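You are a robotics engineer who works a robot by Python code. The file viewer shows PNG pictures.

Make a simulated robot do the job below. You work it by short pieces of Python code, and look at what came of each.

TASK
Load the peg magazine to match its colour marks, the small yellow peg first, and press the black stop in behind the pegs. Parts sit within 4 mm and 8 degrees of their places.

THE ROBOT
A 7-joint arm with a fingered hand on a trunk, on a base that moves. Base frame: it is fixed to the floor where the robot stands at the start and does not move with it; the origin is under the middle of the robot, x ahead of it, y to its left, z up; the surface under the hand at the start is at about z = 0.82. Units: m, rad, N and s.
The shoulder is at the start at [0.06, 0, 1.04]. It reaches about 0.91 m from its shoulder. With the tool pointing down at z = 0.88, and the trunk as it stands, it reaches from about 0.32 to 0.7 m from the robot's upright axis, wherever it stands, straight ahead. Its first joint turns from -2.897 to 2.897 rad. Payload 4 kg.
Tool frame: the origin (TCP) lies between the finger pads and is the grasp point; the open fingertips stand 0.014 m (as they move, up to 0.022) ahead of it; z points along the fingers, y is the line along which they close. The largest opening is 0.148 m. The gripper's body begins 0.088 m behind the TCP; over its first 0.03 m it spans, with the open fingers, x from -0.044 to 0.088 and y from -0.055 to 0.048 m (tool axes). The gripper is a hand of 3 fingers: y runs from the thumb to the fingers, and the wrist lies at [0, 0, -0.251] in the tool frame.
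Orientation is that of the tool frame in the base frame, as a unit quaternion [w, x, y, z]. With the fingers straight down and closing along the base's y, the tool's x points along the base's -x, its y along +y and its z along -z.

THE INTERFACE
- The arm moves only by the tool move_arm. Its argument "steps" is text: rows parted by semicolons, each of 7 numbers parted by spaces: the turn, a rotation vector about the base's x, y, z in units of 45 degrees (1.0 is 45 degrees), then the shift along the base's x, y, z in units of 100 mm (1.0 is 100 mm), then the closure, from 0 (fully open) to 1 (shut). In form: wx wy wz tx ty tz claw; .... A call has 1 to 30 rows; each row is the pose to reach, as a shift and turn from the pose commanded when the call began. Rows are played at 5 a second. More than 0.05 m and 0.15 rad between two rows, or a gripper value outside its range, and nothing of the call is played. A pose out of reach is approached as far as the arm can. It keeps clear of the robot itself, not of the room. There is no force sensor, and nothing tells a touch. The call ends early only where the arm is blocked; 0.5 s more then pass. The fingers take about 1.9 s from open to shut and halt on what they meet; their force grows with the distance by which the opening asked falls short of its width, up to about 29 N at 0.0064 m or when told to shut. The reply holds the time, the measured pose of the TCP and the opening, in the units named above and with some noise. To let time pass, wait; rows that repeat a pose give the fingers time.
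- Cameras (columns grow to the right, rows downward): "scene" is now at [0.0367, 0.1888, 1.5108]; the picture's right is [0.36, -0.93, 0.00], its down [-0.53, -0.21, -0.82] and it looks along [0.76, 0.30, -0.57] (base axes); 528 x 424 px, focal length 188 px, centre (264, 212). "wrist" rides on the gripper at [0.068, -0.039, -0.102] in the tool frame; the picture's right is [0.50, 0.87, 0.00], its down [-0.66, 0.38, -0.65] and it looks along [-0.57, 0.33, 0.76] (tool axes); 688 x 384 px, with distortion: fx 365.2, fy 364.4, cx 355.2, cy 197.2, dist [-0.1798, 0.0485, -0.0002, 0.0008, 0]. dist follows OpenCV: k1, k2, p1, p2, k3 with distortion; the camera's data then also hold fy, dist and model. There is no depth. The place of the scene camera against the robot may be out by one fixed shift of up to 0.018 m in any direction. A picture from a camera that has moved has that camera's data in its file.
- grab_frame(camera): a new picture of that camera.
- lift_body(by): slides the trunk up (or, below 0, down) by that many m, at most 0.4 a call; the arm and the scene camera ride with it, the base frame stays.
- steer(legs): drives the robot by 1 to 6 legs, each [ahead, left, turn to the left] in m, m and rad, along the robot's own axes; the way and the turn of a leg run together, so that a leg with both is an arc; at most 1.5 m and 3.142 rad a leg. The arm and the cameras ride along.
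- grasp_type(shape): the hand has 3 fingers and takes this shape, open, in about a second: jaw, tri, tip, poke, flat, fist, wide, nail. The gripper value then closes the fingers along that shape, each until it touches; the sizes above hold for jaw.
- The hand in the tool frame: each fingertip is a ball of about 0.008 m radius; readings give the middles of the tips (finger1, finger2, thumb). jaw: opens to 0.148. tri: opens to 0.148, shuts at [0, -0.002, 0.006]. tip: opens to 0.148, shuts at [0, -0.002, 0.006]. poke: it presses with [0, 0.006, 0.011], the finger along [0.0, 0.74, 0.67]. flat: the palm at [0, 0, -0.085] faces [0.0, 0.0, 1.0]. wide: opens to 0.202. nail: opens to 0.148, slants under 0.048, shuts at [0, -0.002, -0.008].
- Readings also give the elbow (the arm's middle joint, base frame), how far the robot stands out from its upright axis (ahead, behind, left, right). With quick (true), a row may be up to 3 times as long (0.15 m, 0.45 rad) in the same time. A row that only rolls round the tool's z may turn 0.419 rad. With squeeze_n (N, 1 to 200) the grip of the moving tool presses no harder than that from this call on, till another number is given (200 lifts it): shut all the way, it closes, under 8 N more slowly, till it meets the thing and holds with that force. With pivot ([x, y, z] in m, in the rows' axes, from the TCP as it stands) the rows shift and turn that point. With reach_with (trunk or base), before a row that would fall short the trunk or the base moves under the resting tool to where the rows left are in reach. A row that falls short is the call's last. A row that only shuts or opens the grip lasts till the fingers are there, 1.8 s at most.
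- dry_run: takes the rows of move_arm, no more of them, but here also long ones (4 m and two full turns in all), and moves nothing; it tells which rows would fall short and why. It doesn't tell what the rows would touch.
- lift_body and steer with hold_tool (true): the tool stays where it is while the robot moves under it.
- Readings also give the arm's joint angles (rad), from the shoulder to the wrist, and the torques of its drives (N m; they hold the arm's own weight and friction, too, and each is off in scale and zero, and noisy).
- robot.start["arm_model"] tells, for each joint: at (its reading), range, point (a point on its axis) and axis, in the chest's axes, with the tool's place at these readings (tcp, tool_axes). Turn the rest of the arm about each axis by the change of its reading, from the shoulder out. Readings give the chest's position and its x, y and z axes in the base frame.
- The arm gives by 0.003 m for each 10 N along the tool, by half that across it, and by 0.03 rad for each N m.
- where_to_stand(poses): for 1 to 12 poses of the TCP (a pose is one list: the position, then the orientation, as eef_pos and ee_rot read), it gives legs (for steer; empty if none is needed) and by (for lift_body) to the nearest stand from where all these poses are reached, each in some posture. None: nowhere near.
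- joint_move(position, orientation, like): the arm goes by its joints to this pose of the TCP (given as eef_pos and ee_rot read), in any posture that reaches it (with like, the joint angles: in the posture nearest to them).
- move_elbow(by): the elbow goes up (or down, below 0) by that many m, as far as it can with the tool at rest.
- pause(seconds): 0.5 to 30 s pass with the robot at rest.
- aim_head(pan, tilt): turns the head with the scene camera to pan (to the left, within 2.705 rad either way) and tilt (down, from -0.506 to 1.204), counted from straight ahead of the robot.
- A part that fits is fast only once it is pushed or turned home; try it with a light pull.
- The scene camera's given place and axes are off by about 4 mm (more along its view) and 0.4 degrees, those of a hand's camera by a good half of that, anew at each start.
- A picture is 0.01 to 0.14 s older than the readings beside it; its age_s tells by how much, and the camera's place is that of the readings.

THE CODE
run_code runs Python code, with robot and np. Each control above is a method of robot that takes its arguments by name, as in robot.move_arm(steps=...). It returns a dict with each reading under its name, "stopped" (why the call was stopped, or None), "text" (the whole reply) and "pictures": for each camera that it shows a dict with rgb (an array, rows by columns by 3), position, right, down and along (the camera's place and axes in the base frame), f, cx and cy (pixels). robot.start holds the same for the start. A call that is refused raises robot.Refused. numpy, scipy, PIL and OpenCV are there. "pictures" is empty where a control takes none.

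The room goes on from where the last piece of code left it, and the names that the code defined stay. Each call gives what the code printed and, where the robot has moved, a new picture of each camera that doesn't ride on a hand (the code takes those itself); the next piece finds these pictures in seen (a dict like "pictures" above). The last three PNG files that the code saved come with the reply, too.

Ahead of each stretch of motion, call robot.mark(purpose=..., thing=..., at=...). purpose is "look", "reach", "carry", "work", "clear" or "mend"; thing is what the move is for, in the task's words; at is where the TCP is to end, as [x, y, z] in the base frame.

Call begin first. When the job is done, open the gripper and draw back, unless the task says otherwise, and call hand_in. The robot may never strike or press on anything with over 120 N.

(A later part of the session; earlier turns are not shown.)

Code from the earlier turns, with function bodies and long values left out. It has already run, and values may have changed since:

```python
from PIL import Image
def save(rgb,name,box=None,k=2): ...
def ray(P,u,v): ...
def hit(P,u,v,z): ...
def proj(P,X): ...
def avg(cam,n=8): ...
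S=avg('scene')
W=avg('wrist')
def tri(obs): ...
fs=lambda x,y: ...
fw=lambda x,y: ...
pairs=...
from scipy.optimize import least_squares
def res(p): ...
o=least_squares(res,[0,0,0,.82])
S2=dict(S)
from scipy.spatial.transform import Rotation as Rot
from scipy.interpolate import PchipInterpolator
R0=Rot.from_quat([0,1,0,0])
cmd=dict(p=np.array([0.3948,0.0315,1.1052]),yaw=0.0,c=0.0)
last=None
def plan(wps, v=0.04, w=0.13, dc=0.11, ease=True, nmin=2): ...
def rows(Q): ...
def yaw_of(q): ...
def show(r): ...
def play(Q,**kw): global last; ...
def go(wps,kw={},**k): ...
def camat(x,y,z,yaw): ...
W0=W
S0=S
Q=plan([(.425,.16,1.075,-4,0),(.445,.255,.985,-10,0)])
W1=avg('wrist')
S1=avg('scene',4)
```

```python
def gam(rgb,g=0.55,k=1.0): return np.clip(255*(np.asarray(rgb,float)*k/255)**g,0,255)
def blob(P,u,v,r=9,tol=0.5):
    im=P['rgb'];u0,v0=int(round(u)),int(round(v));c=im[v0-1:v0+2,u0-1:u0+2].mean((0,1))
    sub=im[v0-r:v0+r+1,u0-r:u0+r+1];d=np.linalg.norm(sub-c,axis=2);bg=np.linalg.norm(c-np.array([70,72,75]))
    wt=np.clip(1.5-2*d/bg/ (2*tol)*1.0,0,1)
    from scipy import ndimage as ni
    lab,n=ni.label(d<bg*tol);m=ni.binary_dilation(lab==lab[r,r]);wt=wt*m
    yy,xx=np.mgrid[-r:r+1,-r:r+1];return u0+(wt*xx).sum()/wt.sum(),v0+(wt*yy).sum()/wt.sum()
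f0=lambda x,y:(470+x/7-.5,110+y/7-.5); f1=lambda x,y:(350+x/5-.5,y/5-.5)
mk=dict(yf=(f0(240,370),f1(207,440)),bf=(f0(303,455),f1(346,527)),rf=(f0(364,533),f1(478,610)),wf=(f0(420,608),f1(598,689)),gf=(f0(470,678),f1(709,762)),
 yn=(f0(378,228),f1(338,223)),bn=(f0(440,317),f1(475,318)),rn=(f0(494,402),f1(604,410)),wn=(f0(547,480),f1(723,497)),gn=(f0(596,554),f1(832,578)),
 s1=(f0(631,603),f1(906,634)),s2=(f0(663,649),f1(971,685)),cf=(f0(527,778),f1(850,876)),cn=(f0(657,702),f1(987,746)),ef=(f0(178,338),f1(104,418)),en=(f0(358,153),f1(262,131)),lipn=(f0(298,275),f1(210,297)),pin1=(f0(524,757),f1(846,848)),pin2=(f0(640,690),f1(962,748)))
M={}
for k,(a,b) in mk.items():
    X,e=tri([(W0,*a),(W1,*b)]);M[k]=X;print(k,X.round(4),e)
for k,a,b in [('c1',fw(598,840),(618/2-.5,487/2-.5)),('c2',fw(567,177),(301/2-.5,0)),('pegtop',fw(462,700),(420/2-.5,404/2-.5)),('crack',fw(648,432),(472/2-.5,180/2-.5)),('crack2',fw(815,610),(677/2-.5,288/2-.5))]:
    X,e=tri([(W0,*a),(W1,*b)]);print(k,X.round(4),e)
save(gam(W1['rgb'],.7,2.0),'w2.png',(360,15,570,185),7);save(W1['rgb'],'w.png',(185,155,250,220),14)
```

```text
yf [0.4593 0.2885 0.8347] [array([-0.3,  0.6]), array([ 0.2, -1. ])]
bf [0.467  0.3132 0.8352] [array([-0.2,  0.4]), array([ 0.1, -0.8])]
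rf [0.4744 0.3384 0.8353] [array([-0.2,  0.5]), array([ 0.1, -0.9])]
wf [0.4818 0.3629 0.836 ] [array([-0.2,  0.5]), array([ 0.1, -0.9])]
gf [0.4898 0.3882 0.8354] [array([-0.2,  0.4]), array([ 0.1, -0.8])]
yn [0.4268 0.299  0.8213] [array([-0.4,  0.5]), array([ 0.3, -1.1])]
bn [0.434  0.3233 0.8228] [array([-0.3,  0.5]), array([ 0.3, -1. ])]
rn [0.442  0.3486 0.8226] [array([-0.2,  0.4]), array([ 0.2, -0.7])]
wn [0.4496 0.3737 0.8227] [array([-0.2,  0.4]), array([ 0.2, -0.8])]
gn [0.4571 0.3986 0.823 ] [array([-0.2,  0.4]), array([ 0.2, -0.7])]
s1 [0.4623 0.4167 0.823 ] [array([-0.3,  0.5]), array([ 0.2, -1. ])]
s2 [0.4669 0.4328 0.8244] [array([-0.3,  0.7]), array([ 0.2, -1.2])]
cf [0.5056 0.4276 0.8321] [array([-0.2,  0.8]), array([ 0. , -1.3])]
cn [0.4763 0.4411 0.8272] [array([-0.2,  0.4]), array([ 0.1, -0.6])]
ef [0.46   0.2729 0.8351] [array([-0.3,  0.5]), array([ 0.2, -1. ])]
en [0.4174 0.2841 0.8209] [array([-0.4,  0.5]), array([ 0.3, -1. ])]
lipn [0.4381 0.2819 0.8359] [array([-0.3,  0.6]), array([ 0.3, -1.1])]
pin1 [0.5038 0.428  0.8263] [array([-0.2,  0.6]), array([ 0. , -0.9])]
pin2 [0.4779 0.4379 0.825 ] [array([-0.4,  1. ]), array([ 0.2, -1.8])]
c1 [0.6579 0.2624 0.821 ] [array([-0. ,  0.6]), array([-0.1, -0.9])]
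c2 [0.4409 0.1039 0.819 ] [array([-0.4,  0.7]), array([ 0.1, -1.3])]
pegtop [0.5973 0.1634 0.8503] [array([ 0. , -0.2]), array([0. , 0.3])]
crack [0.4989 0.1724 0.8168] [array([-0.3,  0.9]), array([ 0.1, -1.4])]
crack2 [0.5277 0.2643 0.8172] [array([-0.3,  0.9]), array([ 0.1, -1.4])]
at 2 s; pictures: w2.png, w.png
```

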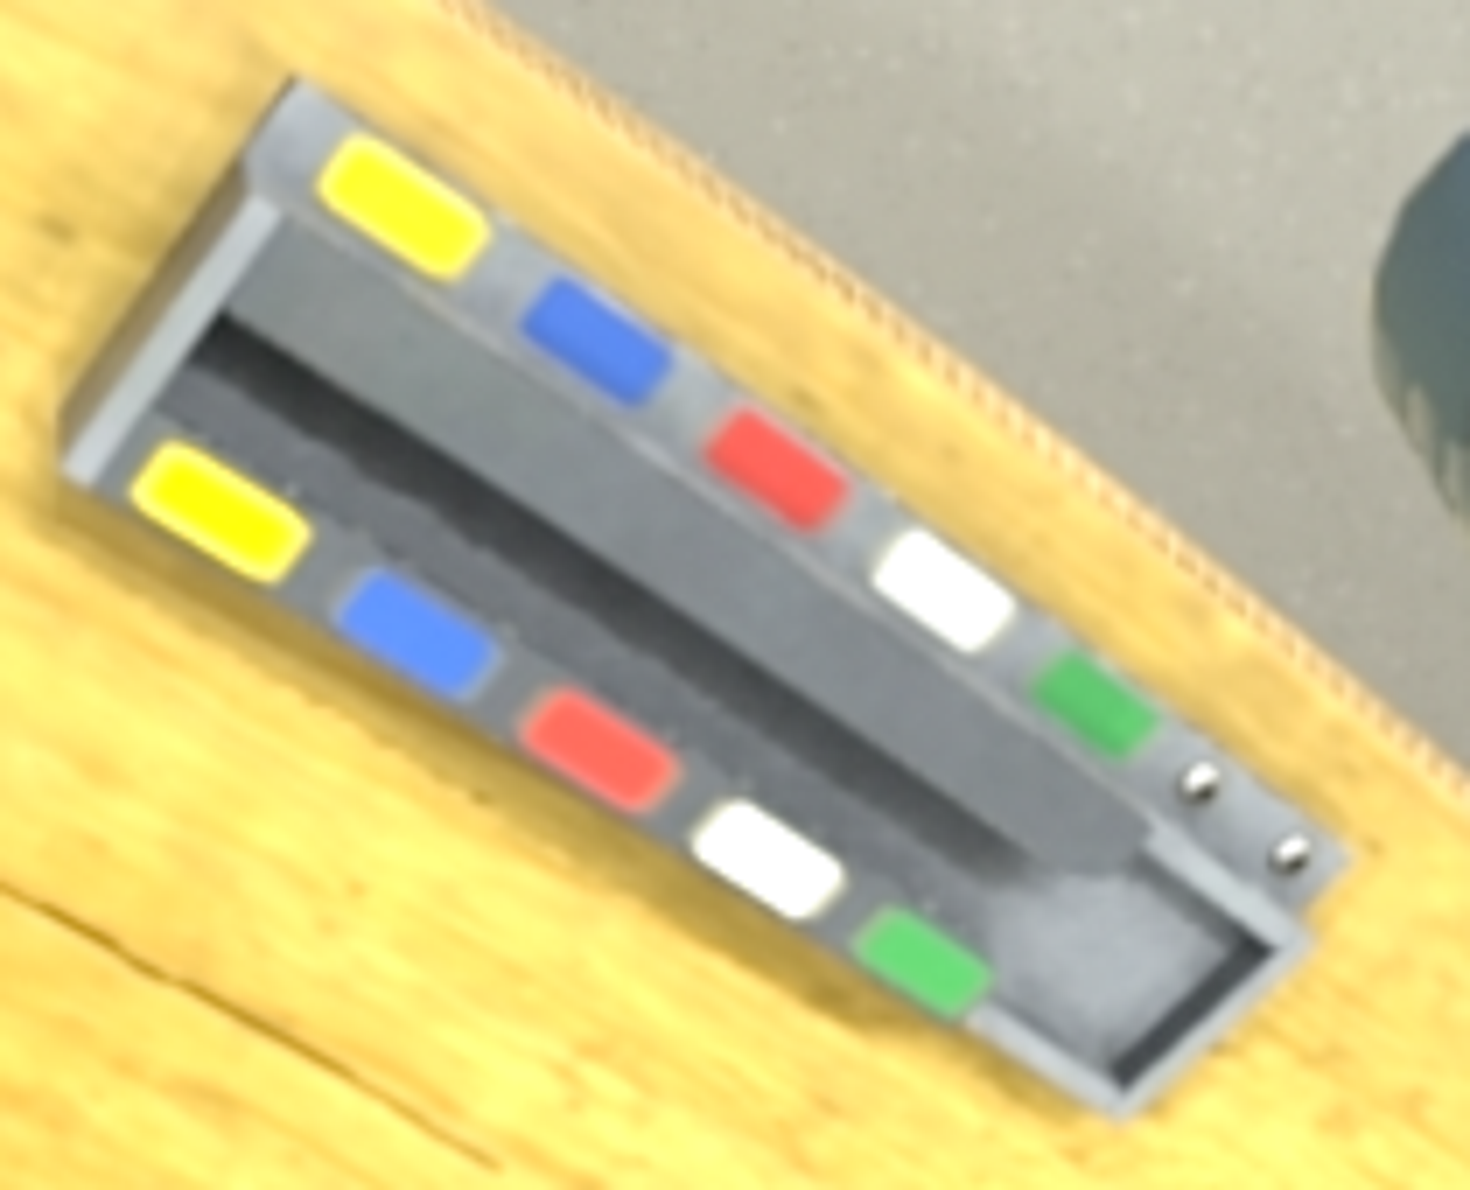

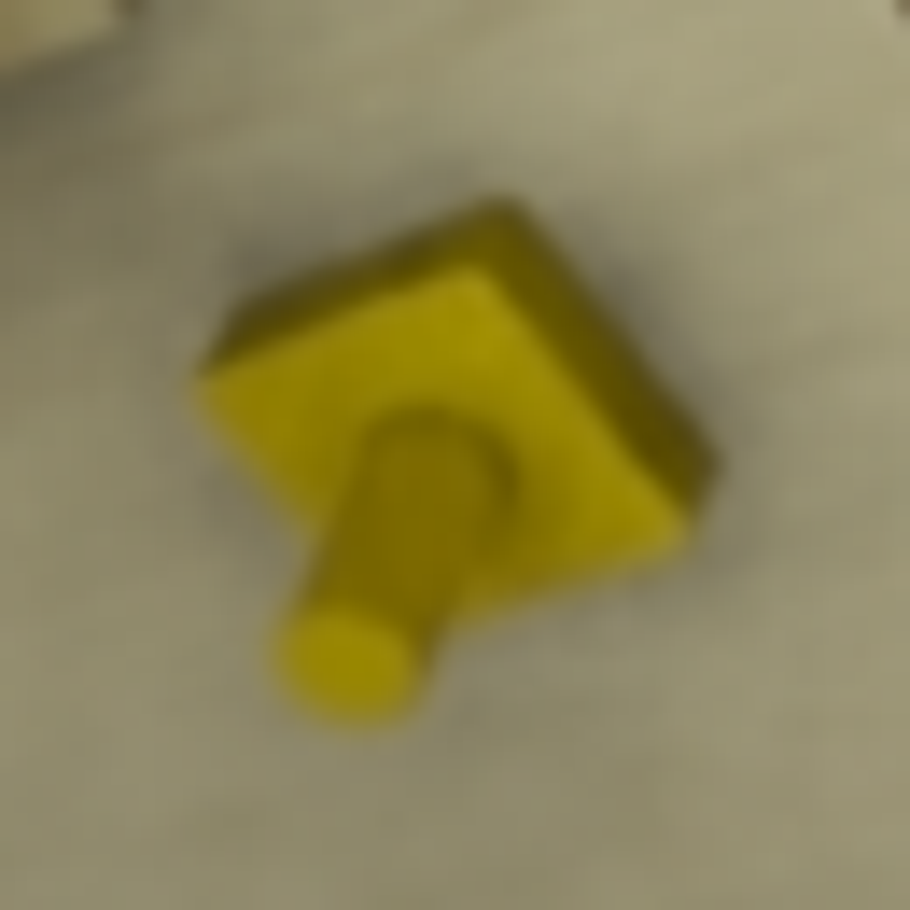

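```python
fp=lambda x,y:(185+x/14-.5,155+y/14-.5)
for z in (.826,.828):
    C=np.array([hit(W1,*fp(*p),z) for p in [(192,380),(478,263),(695,537)]]);print(z,C.round(4),np.linalg.norm(C[0]-C[1]),np.linalg.norm(C[2]-C[1]),(C[0]+C[2])/2,np.degrees(np.arctan2(*(C[0]-C[1])[1::-1])),np.degrees(np.arctan2(*(C[2]-C[1])[1::-1])))
for z in (.848,.85,.852): print(hit(W1,*fp(350,665),z),np.linalg.norm(hit(W1,*fp(278,650),z)-hit(W1,*fp(422,680),z)))
for z in (.819,.821): print(hit(W1,*fp(505,195),z),hit(W1,*fp(722,465),z))
print('shaft',tri([(W0,*fw(470,717)),(W1,46,217)]))
print('setscrew',tri([(W0,*fw(416,738)),(W1,29.5,229)]))
print('bigcam',tri([(W0,*fw(368,852)),(W1,36,277)]))
save(gam(S1['rgb'],.8,1.2),'s.png',(240,200,400,325),8)
```

```text
0.826 [[0.5983 0.1449 0.826 ]
 [0.5829 0.1645 0.826 ]
 [0.6032 0.1801 0.826 ]] 0.02487708231235998 0.025576236560303854 [0.60073844 0.16250701 0.826     ] -51.71694984126551 37.637454643182586
0.828 [[0.5965 0.1456 0.828 ]
 [0.5812 0.165  0.828 ]
 [0.6013 0.1805 0.828 ]] 0.02468652633907493 0.025380325135100367 [0.59888675 0.16306306 0.828     ] -51.71694984126571 37.63745464318272
[0.59988658 0.162668   0.848     ] 0.009560488311271197
[0.59787163 0.16327387 0.85      ] 0.00948051768549727
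[0.59585669 0.16387974 0.852     ] 0.009400547059723402
[0.5825595  0.16425038 0.819     ] [0.60248167 0.18016434 0.819     ]
[0.58089177 0.16477892 0.821     ] [0.60066532 0.18057415 0.821     ]
shaft (array([0.51126069, 0.11068698, 0.96991807]), [array([-0.2,  1.2]), array([-0., -2.])])
setscrew (array([0.51911129, 0.10146871, 0.97410746]), [array([-0.1,  1. ]), array([-0. , -1.7])])
bigcam (array([0.54493647, 0.10391301, 0.98632614]), [array([-0. ,  0.8]), array([-0. , -1.3])])
at 2 s; pictures: s.png
```

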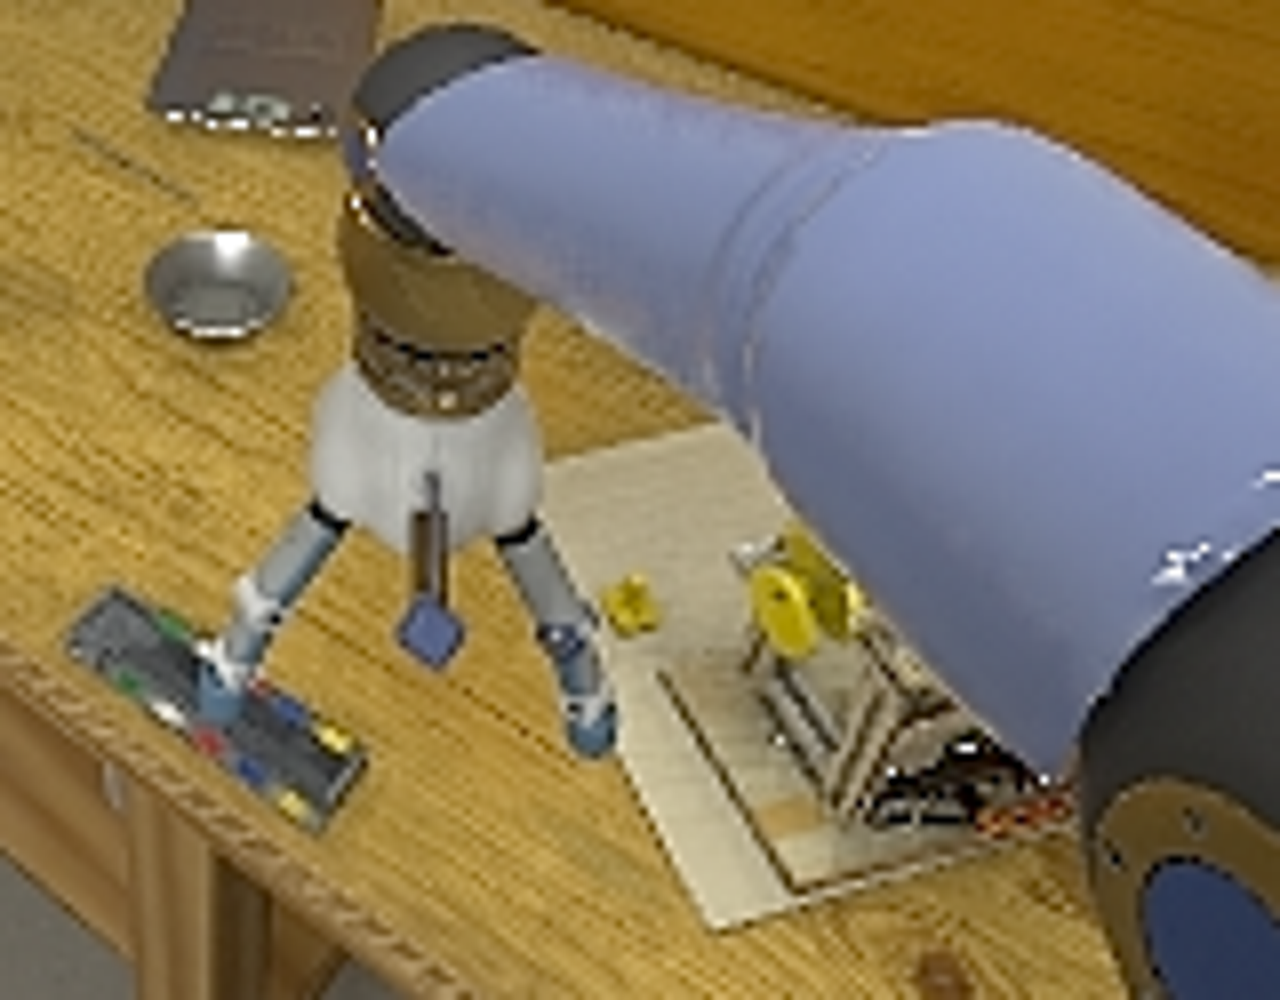

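```python
u_=np.array([.808,.589,0]);v_=np.array([.589,-.808,0])
def hitp(P,u,v,n,d):
    r=ray(P,u,v);p=np.array(P['position']);return p+r*(d-p@n)/(r@n)
for uv in [(0,248),(10,262),(22,273),(36,278),(50,277),(10,186),(0,192)]:
    X=hitp(W1,*uv,v_,.236);print(uv,X.round(3),round(X@u_,3),np.linalg.norm(X[:2]-[.599,.163]).round(3))
for uv in [fs(805,314),fs(830,330),fs(785,330),fs(858,410),fs(840,440)]:
    S3=dict(S0);S3['position']=S0['position']+[.003,.008,0]
    X=hitp(S3,*uv,v_,.236);print(uv,X.round(3),round(X@u_,3))
print('bracket',tri([(W0,*fw(320,828)),(S3,*fs(735,352))]))
print(tri([(W0,*fw(598,840)),(S3,*fs(473,284))]))
save(gam(W1['rgb'],.8,1.2),'w.png',(0,60,240,330),5)
```

```text
(0, 248) [0.526 0.091 0.986] 0.478 0.103
(10, 262) [0.532 0.096 0.989] 0.486 0.095
(22, 273) [0.539 0.101 0.99 ] 0.495 0.087
(36, 278) [0.545 0.105 0.988] 0.502 0.08
(50, 277) [0.549 0.108 0.983] 0.508 0.074
(10, 186) [0.511 0.08  0.956] 0.46 0.121
(0, 192) [0.51  0.08  0.962] 0.459 0.122
(340.125, 263.75) [0.546 0.106 0.981] 0.503
(343.25, 265.75) [0.533 0.097 0.989] 0.488
(337.625, 265.75) [0.552 0.11  0.961] 0.511
(346.75, 275.75) [0.511 0.08  0.97 ] 0.46
(344.5, 279.5) [0.513 0.082 0.946] 0.463
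bracket (array([0.59542844, 0.1213227 , 0.91113693]), [array([  6.1, -11.5]), array([ 1.2, -3.6])])
(array([0.65440393, 0.26096454, 0.82033392]), [array([ 0.5, -1.3]), array([ 0.1, -0.5])])
at 2 s; pictures: w.png
```

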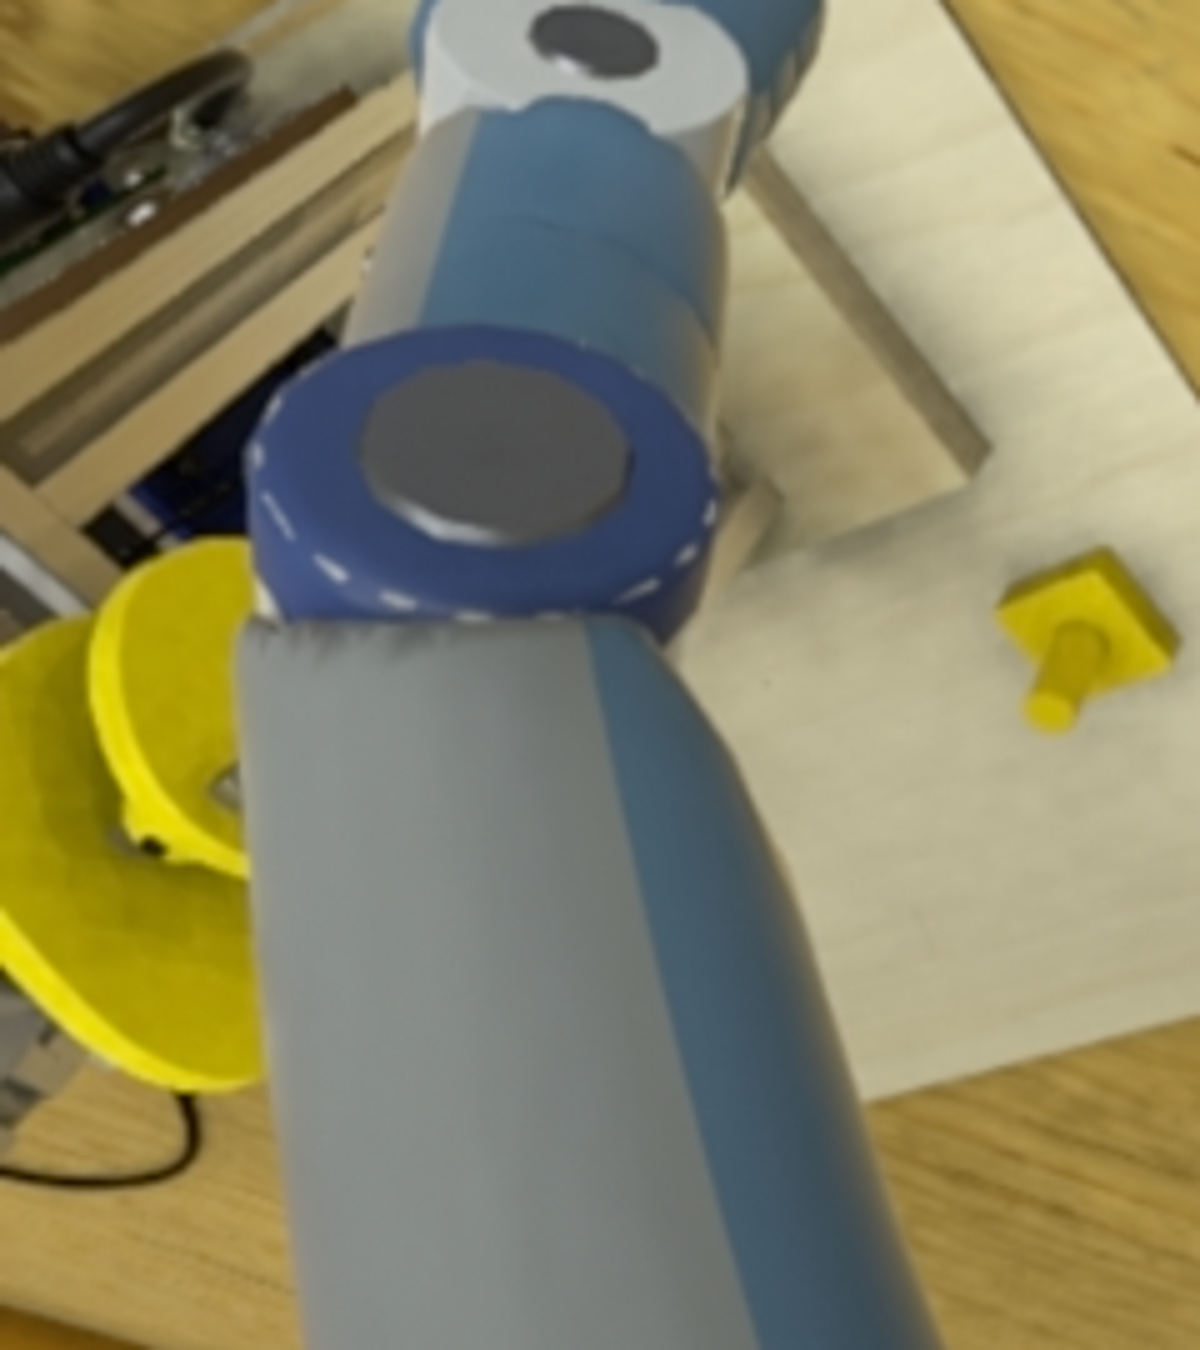

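```python
robot.mark(purpose='reach',thing='small yellow peg',at=[.599,.163,.89])
wp=[(.545,.235,.965,-68,.5),(.597,.18,.925,-106,.74),(.5995,.164,.89,-115,.78)]
Q=plan(wp);print(len(Q),robot.dry_run(steps=rows(Q))['text'])
play(Q)
W2=avg('wrist')
save(W2['rgb'],'w.png',None,2)
```

```text
15 every row is in reach
fingertips at the last pose, as now bent (base frame): [[0.667, 0.211, 0.884], [0.607, 0.082, 0.884], [0.525, 0.199, 0.884]]
t 5.6 stopped None pos [0.5982, 0.1634, 0.8886] cmd [0.5995 0.164  0.89  ] yaw (np.float64(-114.90802018072694), array([ 0.32, -0.07])) -115.0 grip 0.0321 c 0.78
 tips [[0.0194, 0.012, 0.0044], [-0.0188, 0.0107, 0.0052], [-0.0001, -0.0232, 0.0052]] q [-0.443, 0.78, -0.251, 1.281, 0.199, 1.11, 0.606] tau [0.08, -18.04, -1.74, -6.2, -0.13, -0.08, 0.0]
at 6 s; pictures: scene, w.png
```

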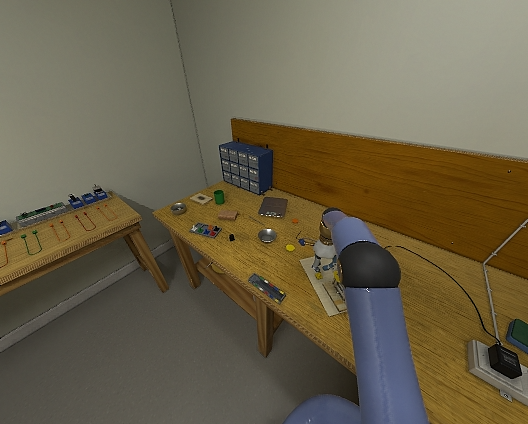

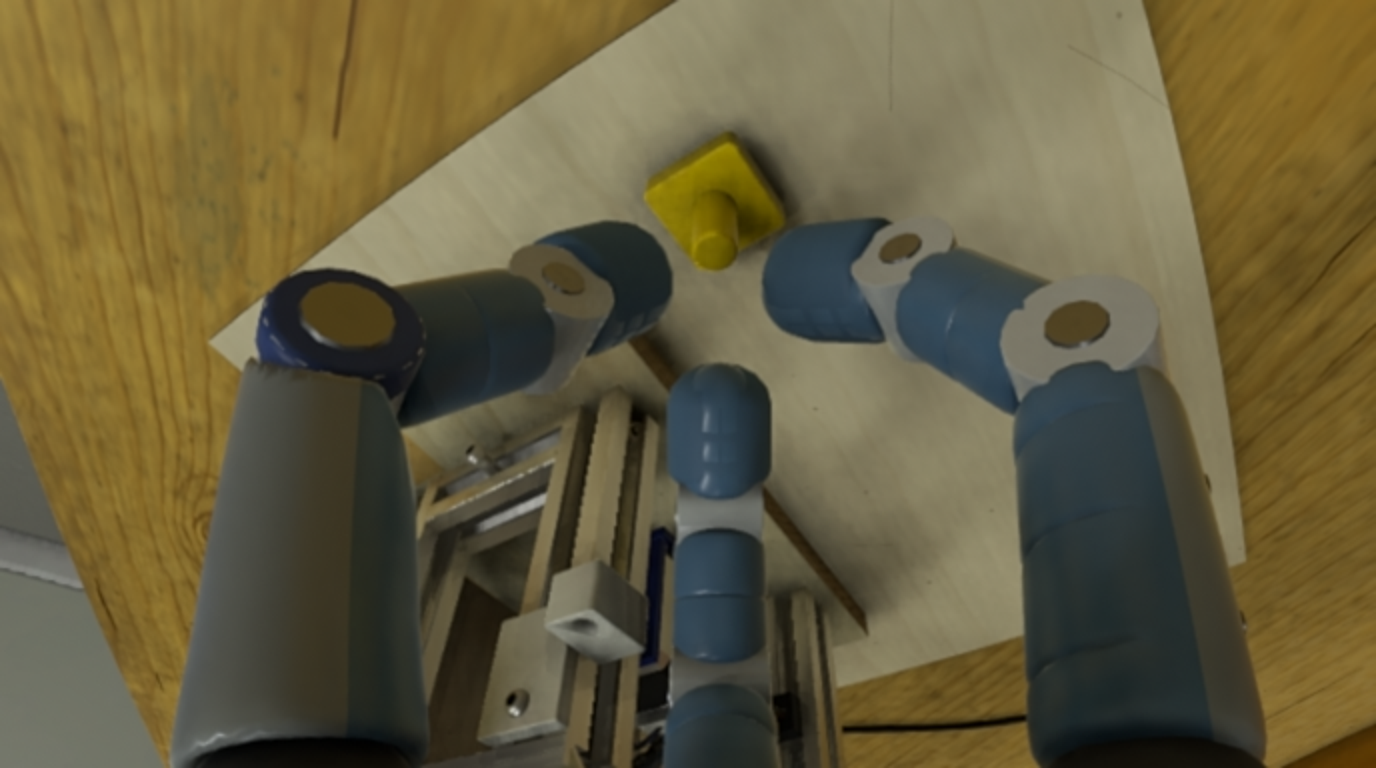

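```python
fr=[robot.grab_frame(camera='wrist')['pictures']['wrist'] for _ in range(4)]
for f in fr: print(f['position'],f['along'],f['right'])
save(W2['rgb'],'w.png',(305,50,405,150),10)
save(W2['rgb'],'w2.png',(90,0,640,360),2.5)
save(W0['rgb'],'w3.png',(130,0,460,290),4)
```

```text
[0.592  0.2423 0.9929] [ 0.0549 -0.6513 -0.7568] [ 0.9961  0.0883 -0.0038]
[0.592  0.2423 0.9929] [ 0.0549 -0.6513 -0.7568] [ 0.9961  0.0883 -0.0038]
[0.592  0.2423 0.9929] [ 0.0549 -0.6513 -0.7568] [ 0.9961  0.0883 -0.0038]
[0.592  0.2423 0.9929] [ 0.0549 -0.6513 -0.7568] [ 0.9961  0.0883 -0.0038]
at 6 s; pictures: w.png, w2.png, w3.png
```

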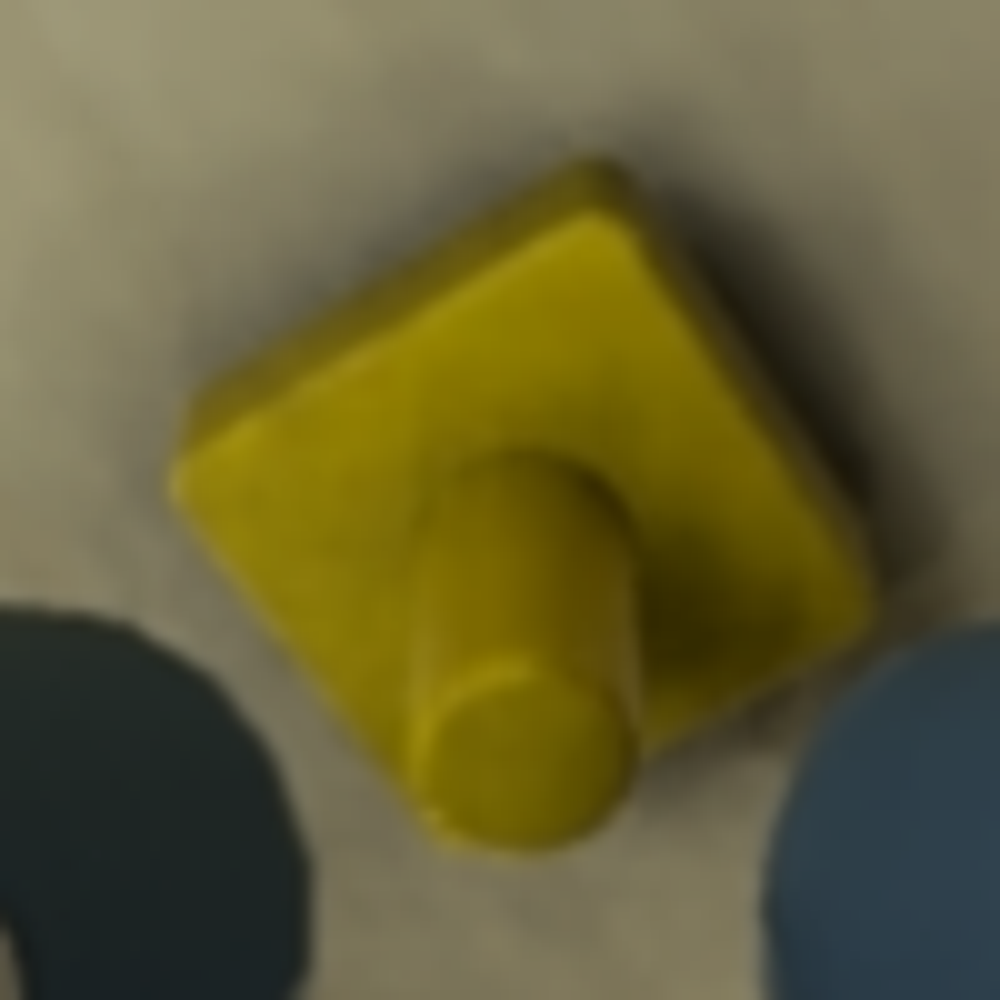

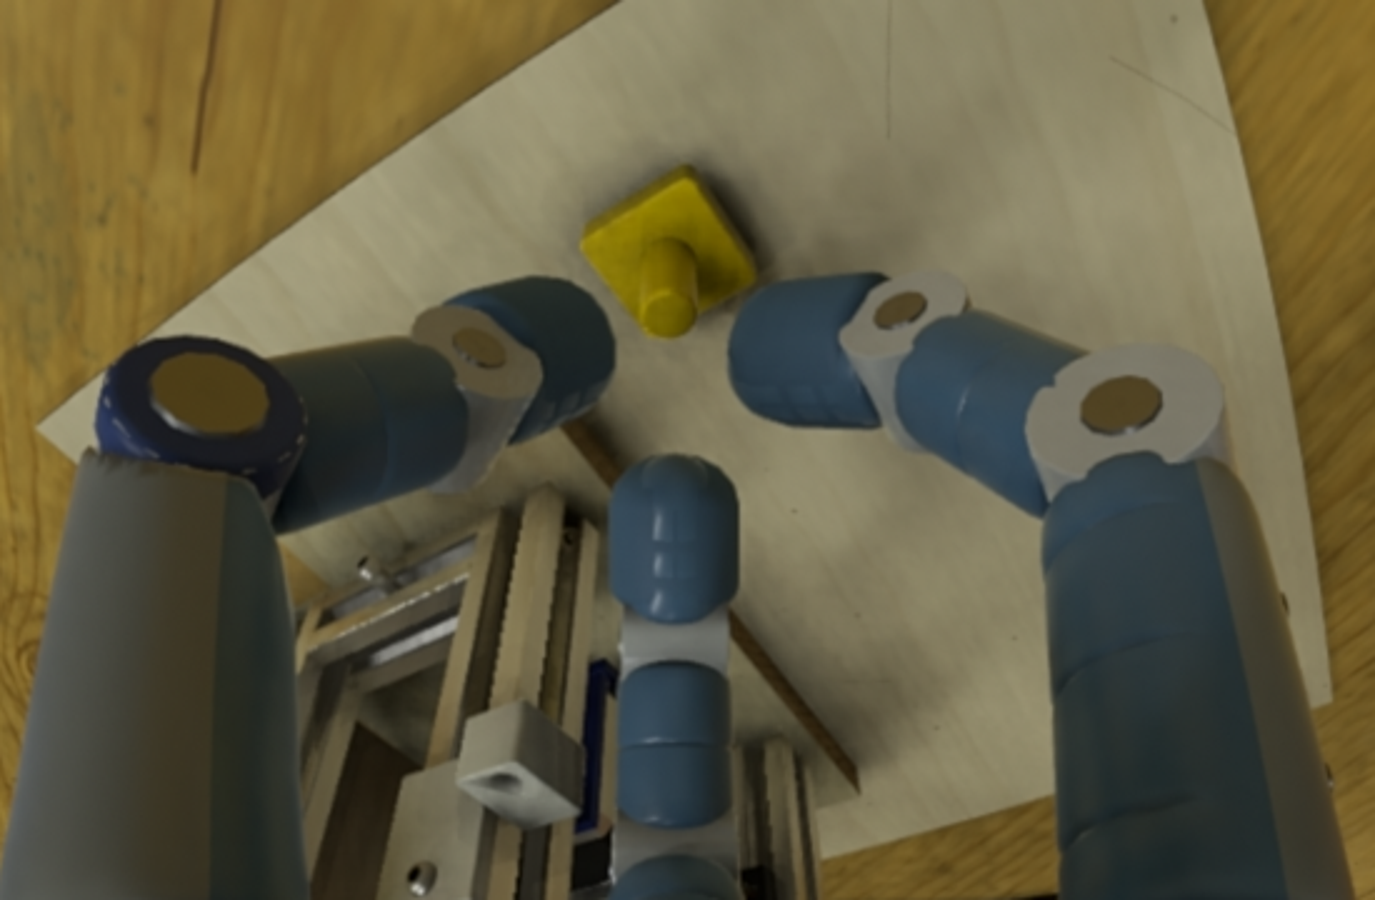

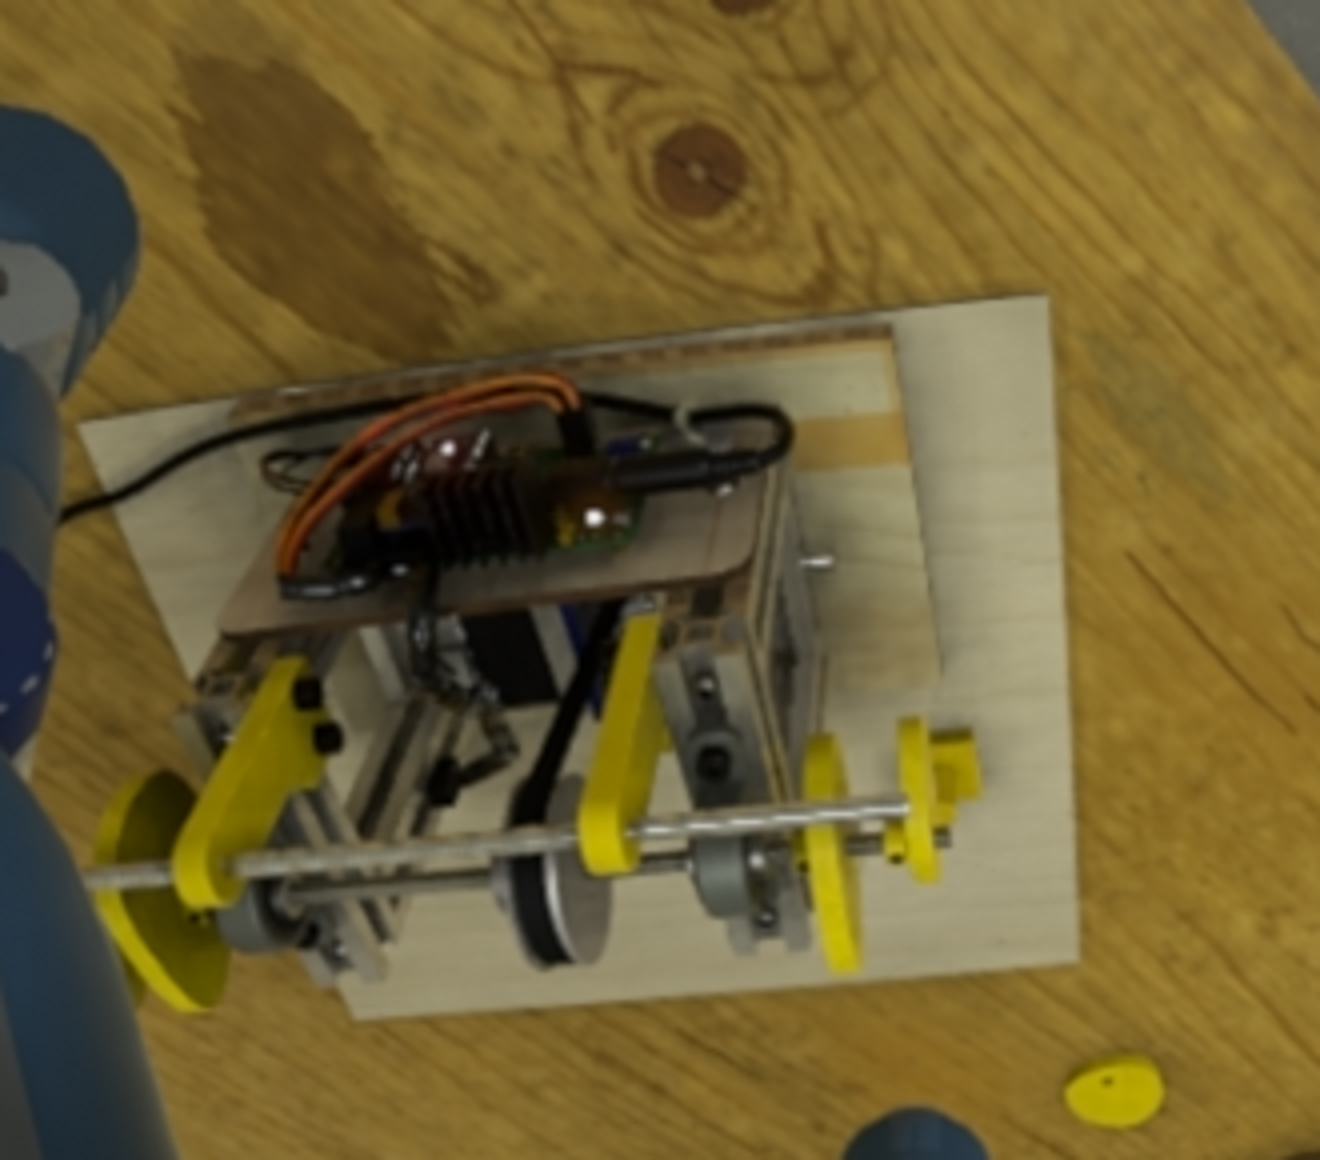

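```python
f2=lambda x,y:(305+x/10-.5,50+y/10-.5); g2=lambda x,y:(90+x/2.5-.5,y/2.5-.5); g0=lambda x,y:(130+x/4-.5,y/4-.5); h=lambda x,y:(x/2-.5,y/2-.5)
views=dict(W0=W0,W1=W1,W2=W2)
obs={k:[('W0',*a),('W1',*b)] for k,(a,b) in mk.items() if k[0] in 'ybrwgs'}
obs['c1']=[('W0',*g0(1080,961)),('W1',*h(619,487))]
obs['c2']=[('W0',*g0(1048,295)),('W1',*h(301,0)),('W2',*g2(36,428))]
obs['c3']=[('W0',*g0(353,1021)),('W2',*g2(1333,702))]
obs['crack']=[('W0',*g0(1127,551)),('W1',*h(471,179)),('W2',*g2(194,175))]
obs['ptop']=[('W1',*fp(350,665)),('W2',*f2(527,757))]
obs['pA']=[('W1',*fp(478,263)),('W2',*f2(163,480)),('W0',*fw(496,620))]
obs['pB']=[('W1',*fp(695,537)),('W2',*f2(602,200))]
obs['pC']=[('W1',*fp(192,380)),]
def corr(P,c):
    Rm=np.stack([P['right'],P['down'],P['along']],1); U,_,Vt=np.linalg.svd(Rm);Rm=U@Vt
    Q=dict(P);Q['position']=np.array(P['position'])+Rm@c[:3];R2=Rm@Rot.from_rotvec(c[3:6]).as_matrix()
    Q['right'],Q['down'],Q['along']=R2.T;return Q
def ba(views,obs,sp=.0004,sr=.001,prior={}):
    ks=[k for k in obs if len(obs[k])>1];vs=list(views)
    X0=[tri([(views[n],u,v) for n,u,v in obs[k]])[0] for k in ks]
    def un(p): return p[:6],p[6:6+6*len(vs)].reshape(-1,6),p[6+6*len(vs):].reshape(-1,3)
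    def res(p):
        c,d,X=un(p);V={n:corr(views[n],c+d[i]) for i,n in enumerate(vs)};r=[]
        for k,x in zip(ks,X):
            for n,u,v in obs[k]: r+=list((proj(V[n],x)[0]-[u,v])/.35)
        return np.r_[r,c[:3]/.002,c[3:]/.004,(d[:,:3]/sp).ravel(),(d[:,3:]/sr).ravel()]
    o=least_squares(res,np.r_[np.zeros(6+6*len(vs)),np.ravel(X0)],x_scale=.001,loss='soft_l1',f_scale=2)
    c,d,X=un(o.x);cov=np.linalg.inv(o.jac.T@o.jac)
    print('cost',o.cost,len(o.fun),'c',(c*1000).round(2),'sd',(np.sqrt(np.diag(cov))[:6]*1000).round(2));print((d*1000).round(2))
    return c,dict(zip(vs,d)),dict(zip(ks,X))
CC,DD,XX=ba(views,obs)
for k in XX:print(k,XX[k].round(4))
```

```text
cost 12.919297794962741 106 c [-1.43  0.87  0.78  1.51 -2.45  1.15] sd [0.98 1.53 1.68 2.45 2.62 2.68]
[[ 0.17  0.43 -0.04 -1.38  0.41 -0.63]
 [-0.24 -0.09 -0.22  0.7  -0.3  -0.07]
 [ 0.01 -0.26  0.31  0.59 -0.25  0.8 ]]
yf [0.4606 0.2862 0.836 ]
bf [0.4682 0.3108 0.8363]
rf [0.4758 0.3359 0.8363]
wf [0.4833 0.3604 0.837 ]
gf [0.4913 0.3856 0.8362]
yn [0.4282 0.2965 0.823 ]
bn [0.4354 0.3207 0.8245]
rn [0.4433 0.3459 0.8241]
wn [0.451  0.3708 0.8242]
gn [0.4585 0.3956 0.8243]
s1 [0.4638 0.4137 0.8244]
s2 [0.4685 0.4298 0.8257]
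c1 [0.6583 0.2604 0.8222]
c2 [0.4412 0.1026 0.8215]
c3 [0.8424 0.0208 0.8227]
crack [0.4994 0.1698 0.8189]
ptop [0.5977 0.1612 0.8506]
pA [0.5799 0.1634 0.83  ]
pB [0.5996 0.1792 0.8301]
at 6 s; pictures: none, as the robot has not moved
```

```python
robot.mark(purpose='reach',thing='small yellow peg',at=[.598,.1613,.8505])
Q=plan([(.5986,.1618,.868,-115,.81),(.5985,.1616,.8505,-115,.85)],v=.014)
Q=np.vstack([Q,[.5985,.1616,.8505,-115,1]])
play(Q,squeeze_n=18)
W3=avg('wrist',4)
save(W3['rgb'],'w.png',None,2);save(gam(W3['rgb'],.8,1.2),'w2.png',(290,80,430,220),7)
```

```text
t 8.1 stopped None pos [0.5983, 0.1613, 0.8497] cmd [0.5985 0.1616 0.8505] yaw (np.float64(-114.74973681445572), array([ 0.32, -0.07])) -115.0 grip 0.0152 c 1.0
 tips [[0.0074, 0.0049, 0.003], [-0.0084, 0.005, 0.0033], [-0.0003, -0.012, 0.0043]] q [-0.456, 0.836, -0.274, 1.318, 0.237, 1.025, 0.576] tau [0.5, -18.21, -1.95, -5.78, -0.02, -0.03, 0.04]
at 8 s; pictures: scene, w.png, w2.png
```

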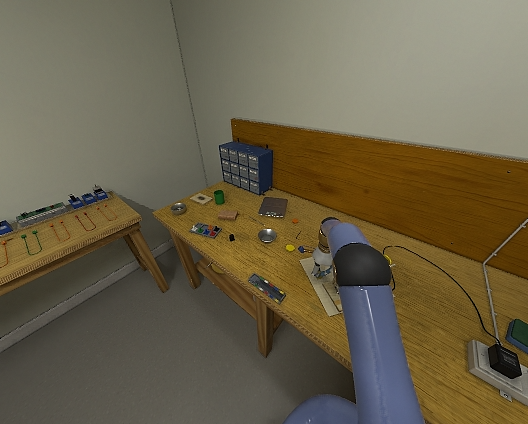

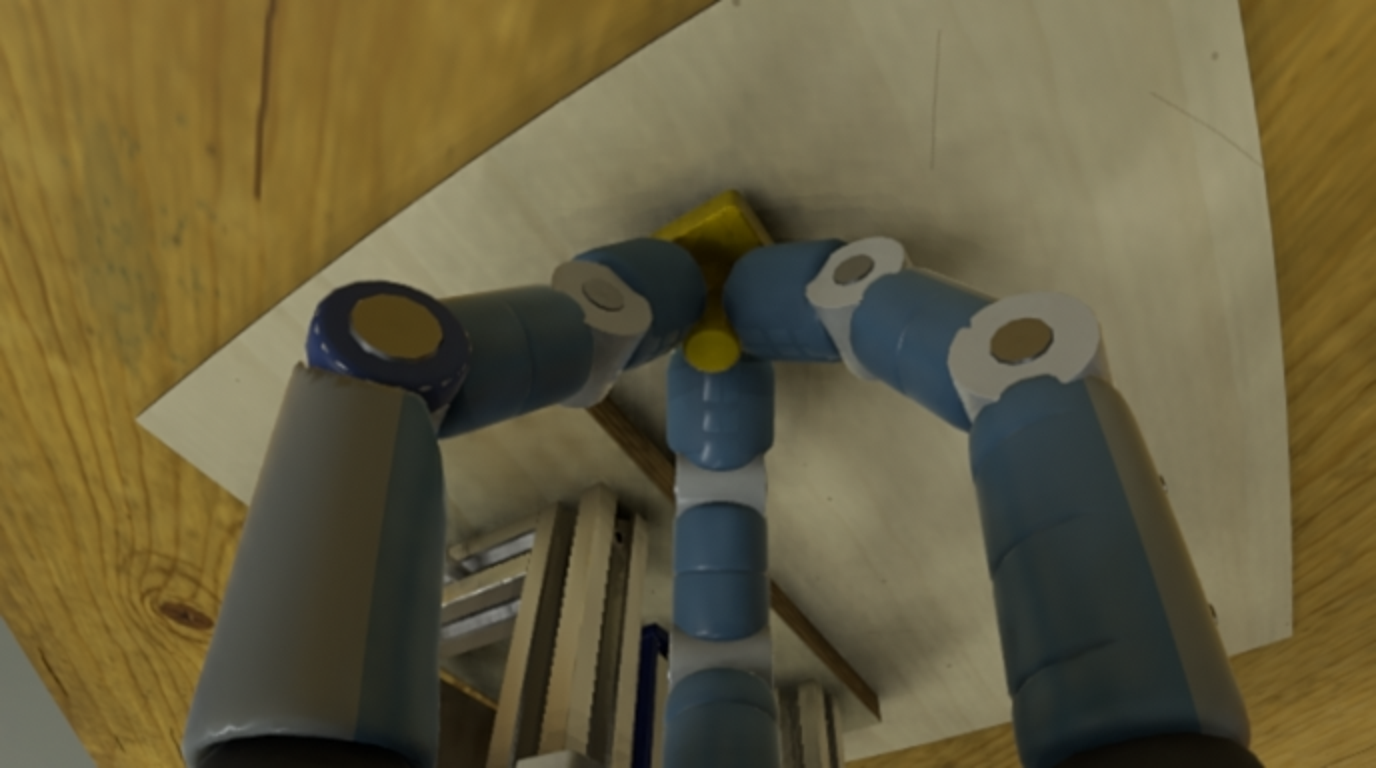

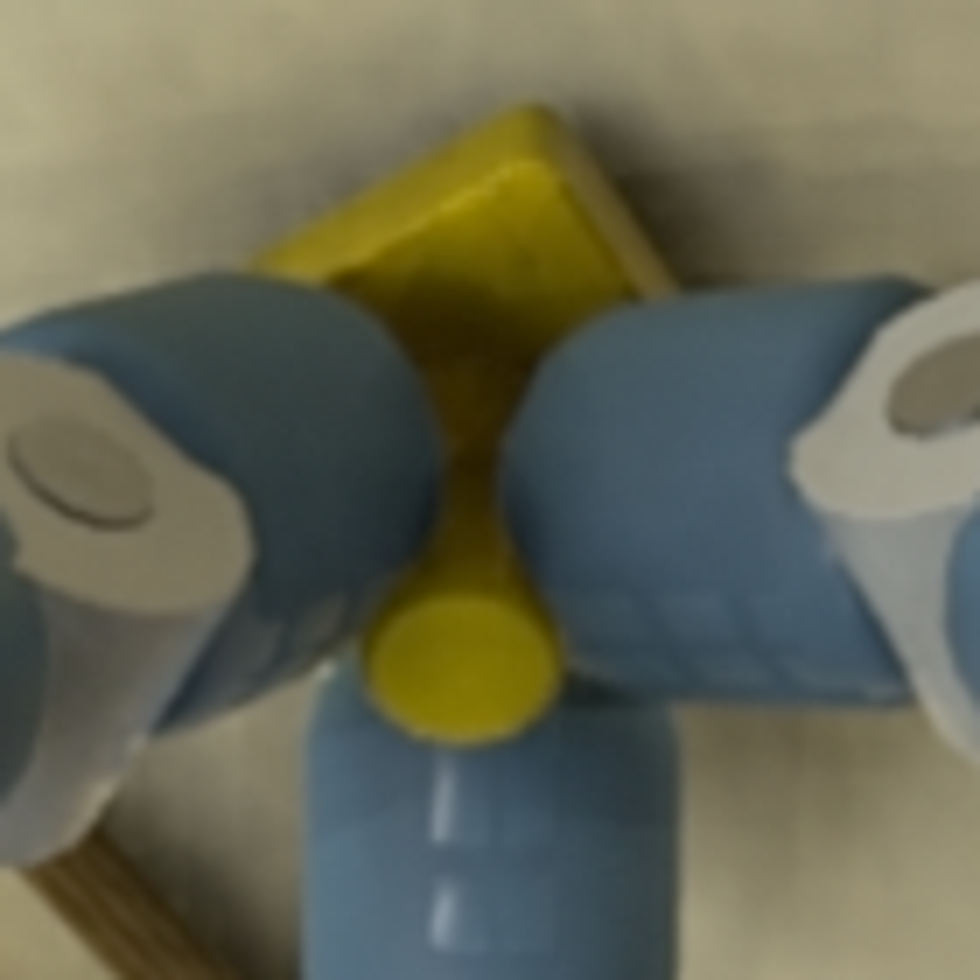

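```python
from PIL import ImageDraw
def cc(P): return corr(P,CC)
RCT=np.array([[0.5,0.8660,0],[-0.6552,0.3783,-0.6540],[-0.5664,0.3270,0.7565]]).T # cam axes in tool
U,_,Vt=np.linalg.svd(RCT);RCT=U@Vt
CAMT=np.array([0.0679,-0.0392,-0.102])
def toolpose(P):
    Rm=np.stack([P['right'],P['down'],P['along']],1);U,_,Vt=np.linalg.svd(Rm);Rt=U@Vt@RCT.T
    return np.array(P['position'])-Rt@CAMT,Rt
def tp(P):
    p,R=toolpose(P);Mx=R@R0.inv().as_matrix();return p.round(4),round(np.degrees(np.arctan2(Mx[1,0],Mx[0,0])),2),np.degrees(Mx[:2,2]).round(2)
for P in (W0,W1,W2,W3):print(tp(P))
def pegmodel(x,y,zb,yaw,tx=0,ty=0,a=.0126,t=.0075,H=.029,r=.005):
    R=Rot.from_rotvec(np.radians([tx,ty,0])).as_matrix()@Rot.from_euler('z',yaw,degrees=True).as_matrix()
    sq=np.array([[a,a],[-a,a],[-a,-a],[a,-a],[a,a]]);th=np.linspace(0,2*np.pi,25);ci=np.c_[r*np.cos(th),r*np.sin(th)]
    L=[np.c_[sq,np.zeros(5)],np.c_[sq,np.full(5,t)],np.c_[ci,np.full(25,t)],np.c_[ci,np.full(25,H)]]
    return [l@R.T+[x,y,zb] for l in L]
def overlay(P,lines,name,box,k,g=.8,gain=1.2,col=(255,0,255)):
    im=Image.fromarray(gam(P['rgb'],g,gain).astype(np.uint8)).crop(box);im=im.resize((int(im.width*k),int(im.height*k)),Image.BICUBIC);d=ImageDraw.Draw(im)
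    for l in lines:
        l=np.array(l)
        if len(l)<10: l=np.vstack([np.linspace(l[i],l[i+1],6) for i in range(len(l)-1)])
        q=(proj(P,l)+.5-box[:2])*k;d.line([tuple(p) for p in q],fill=col,width=1)
    im.save(name)
C3=cc(W3);f3=lambda x,y:(290+x/7-.5,80+y/7-.5)
print(hit(C3,*f3(463,668),.851),hit(C3,*f3(535,152),.8297))
overlay(C3,pegmodel(.5977,.1613,.822,38.5),'w2.png',(290,80,430,220),7)
overlay(cc(W2),pegmodel(.5977,.1613,.822,38.5),'w.png',(305,50,405,150),10)
```

```text
(array([0.3938, 0.0311, 1.105 ]), np.float64(-0.06), array([ 0.01, -0.03]))
(array([0.4349, 0.2553, 0.9852]), np.float64(-14.81), array([-0.13,  0.22]))
(array([0.5985, 0.1642, 0.8909]), np.float64(-114.93), array([ 0.22, -0.01]))
(array([0.5981, 0.1628, 0.85  ]), np.float64(-114.85), array([ 0.22, -0.06]))
[0.59645236 0.16310081 0.851     ] [0.59853773 0.18101561 0.8297    ]
at 8 s; pictures: w2.png, w.png
```

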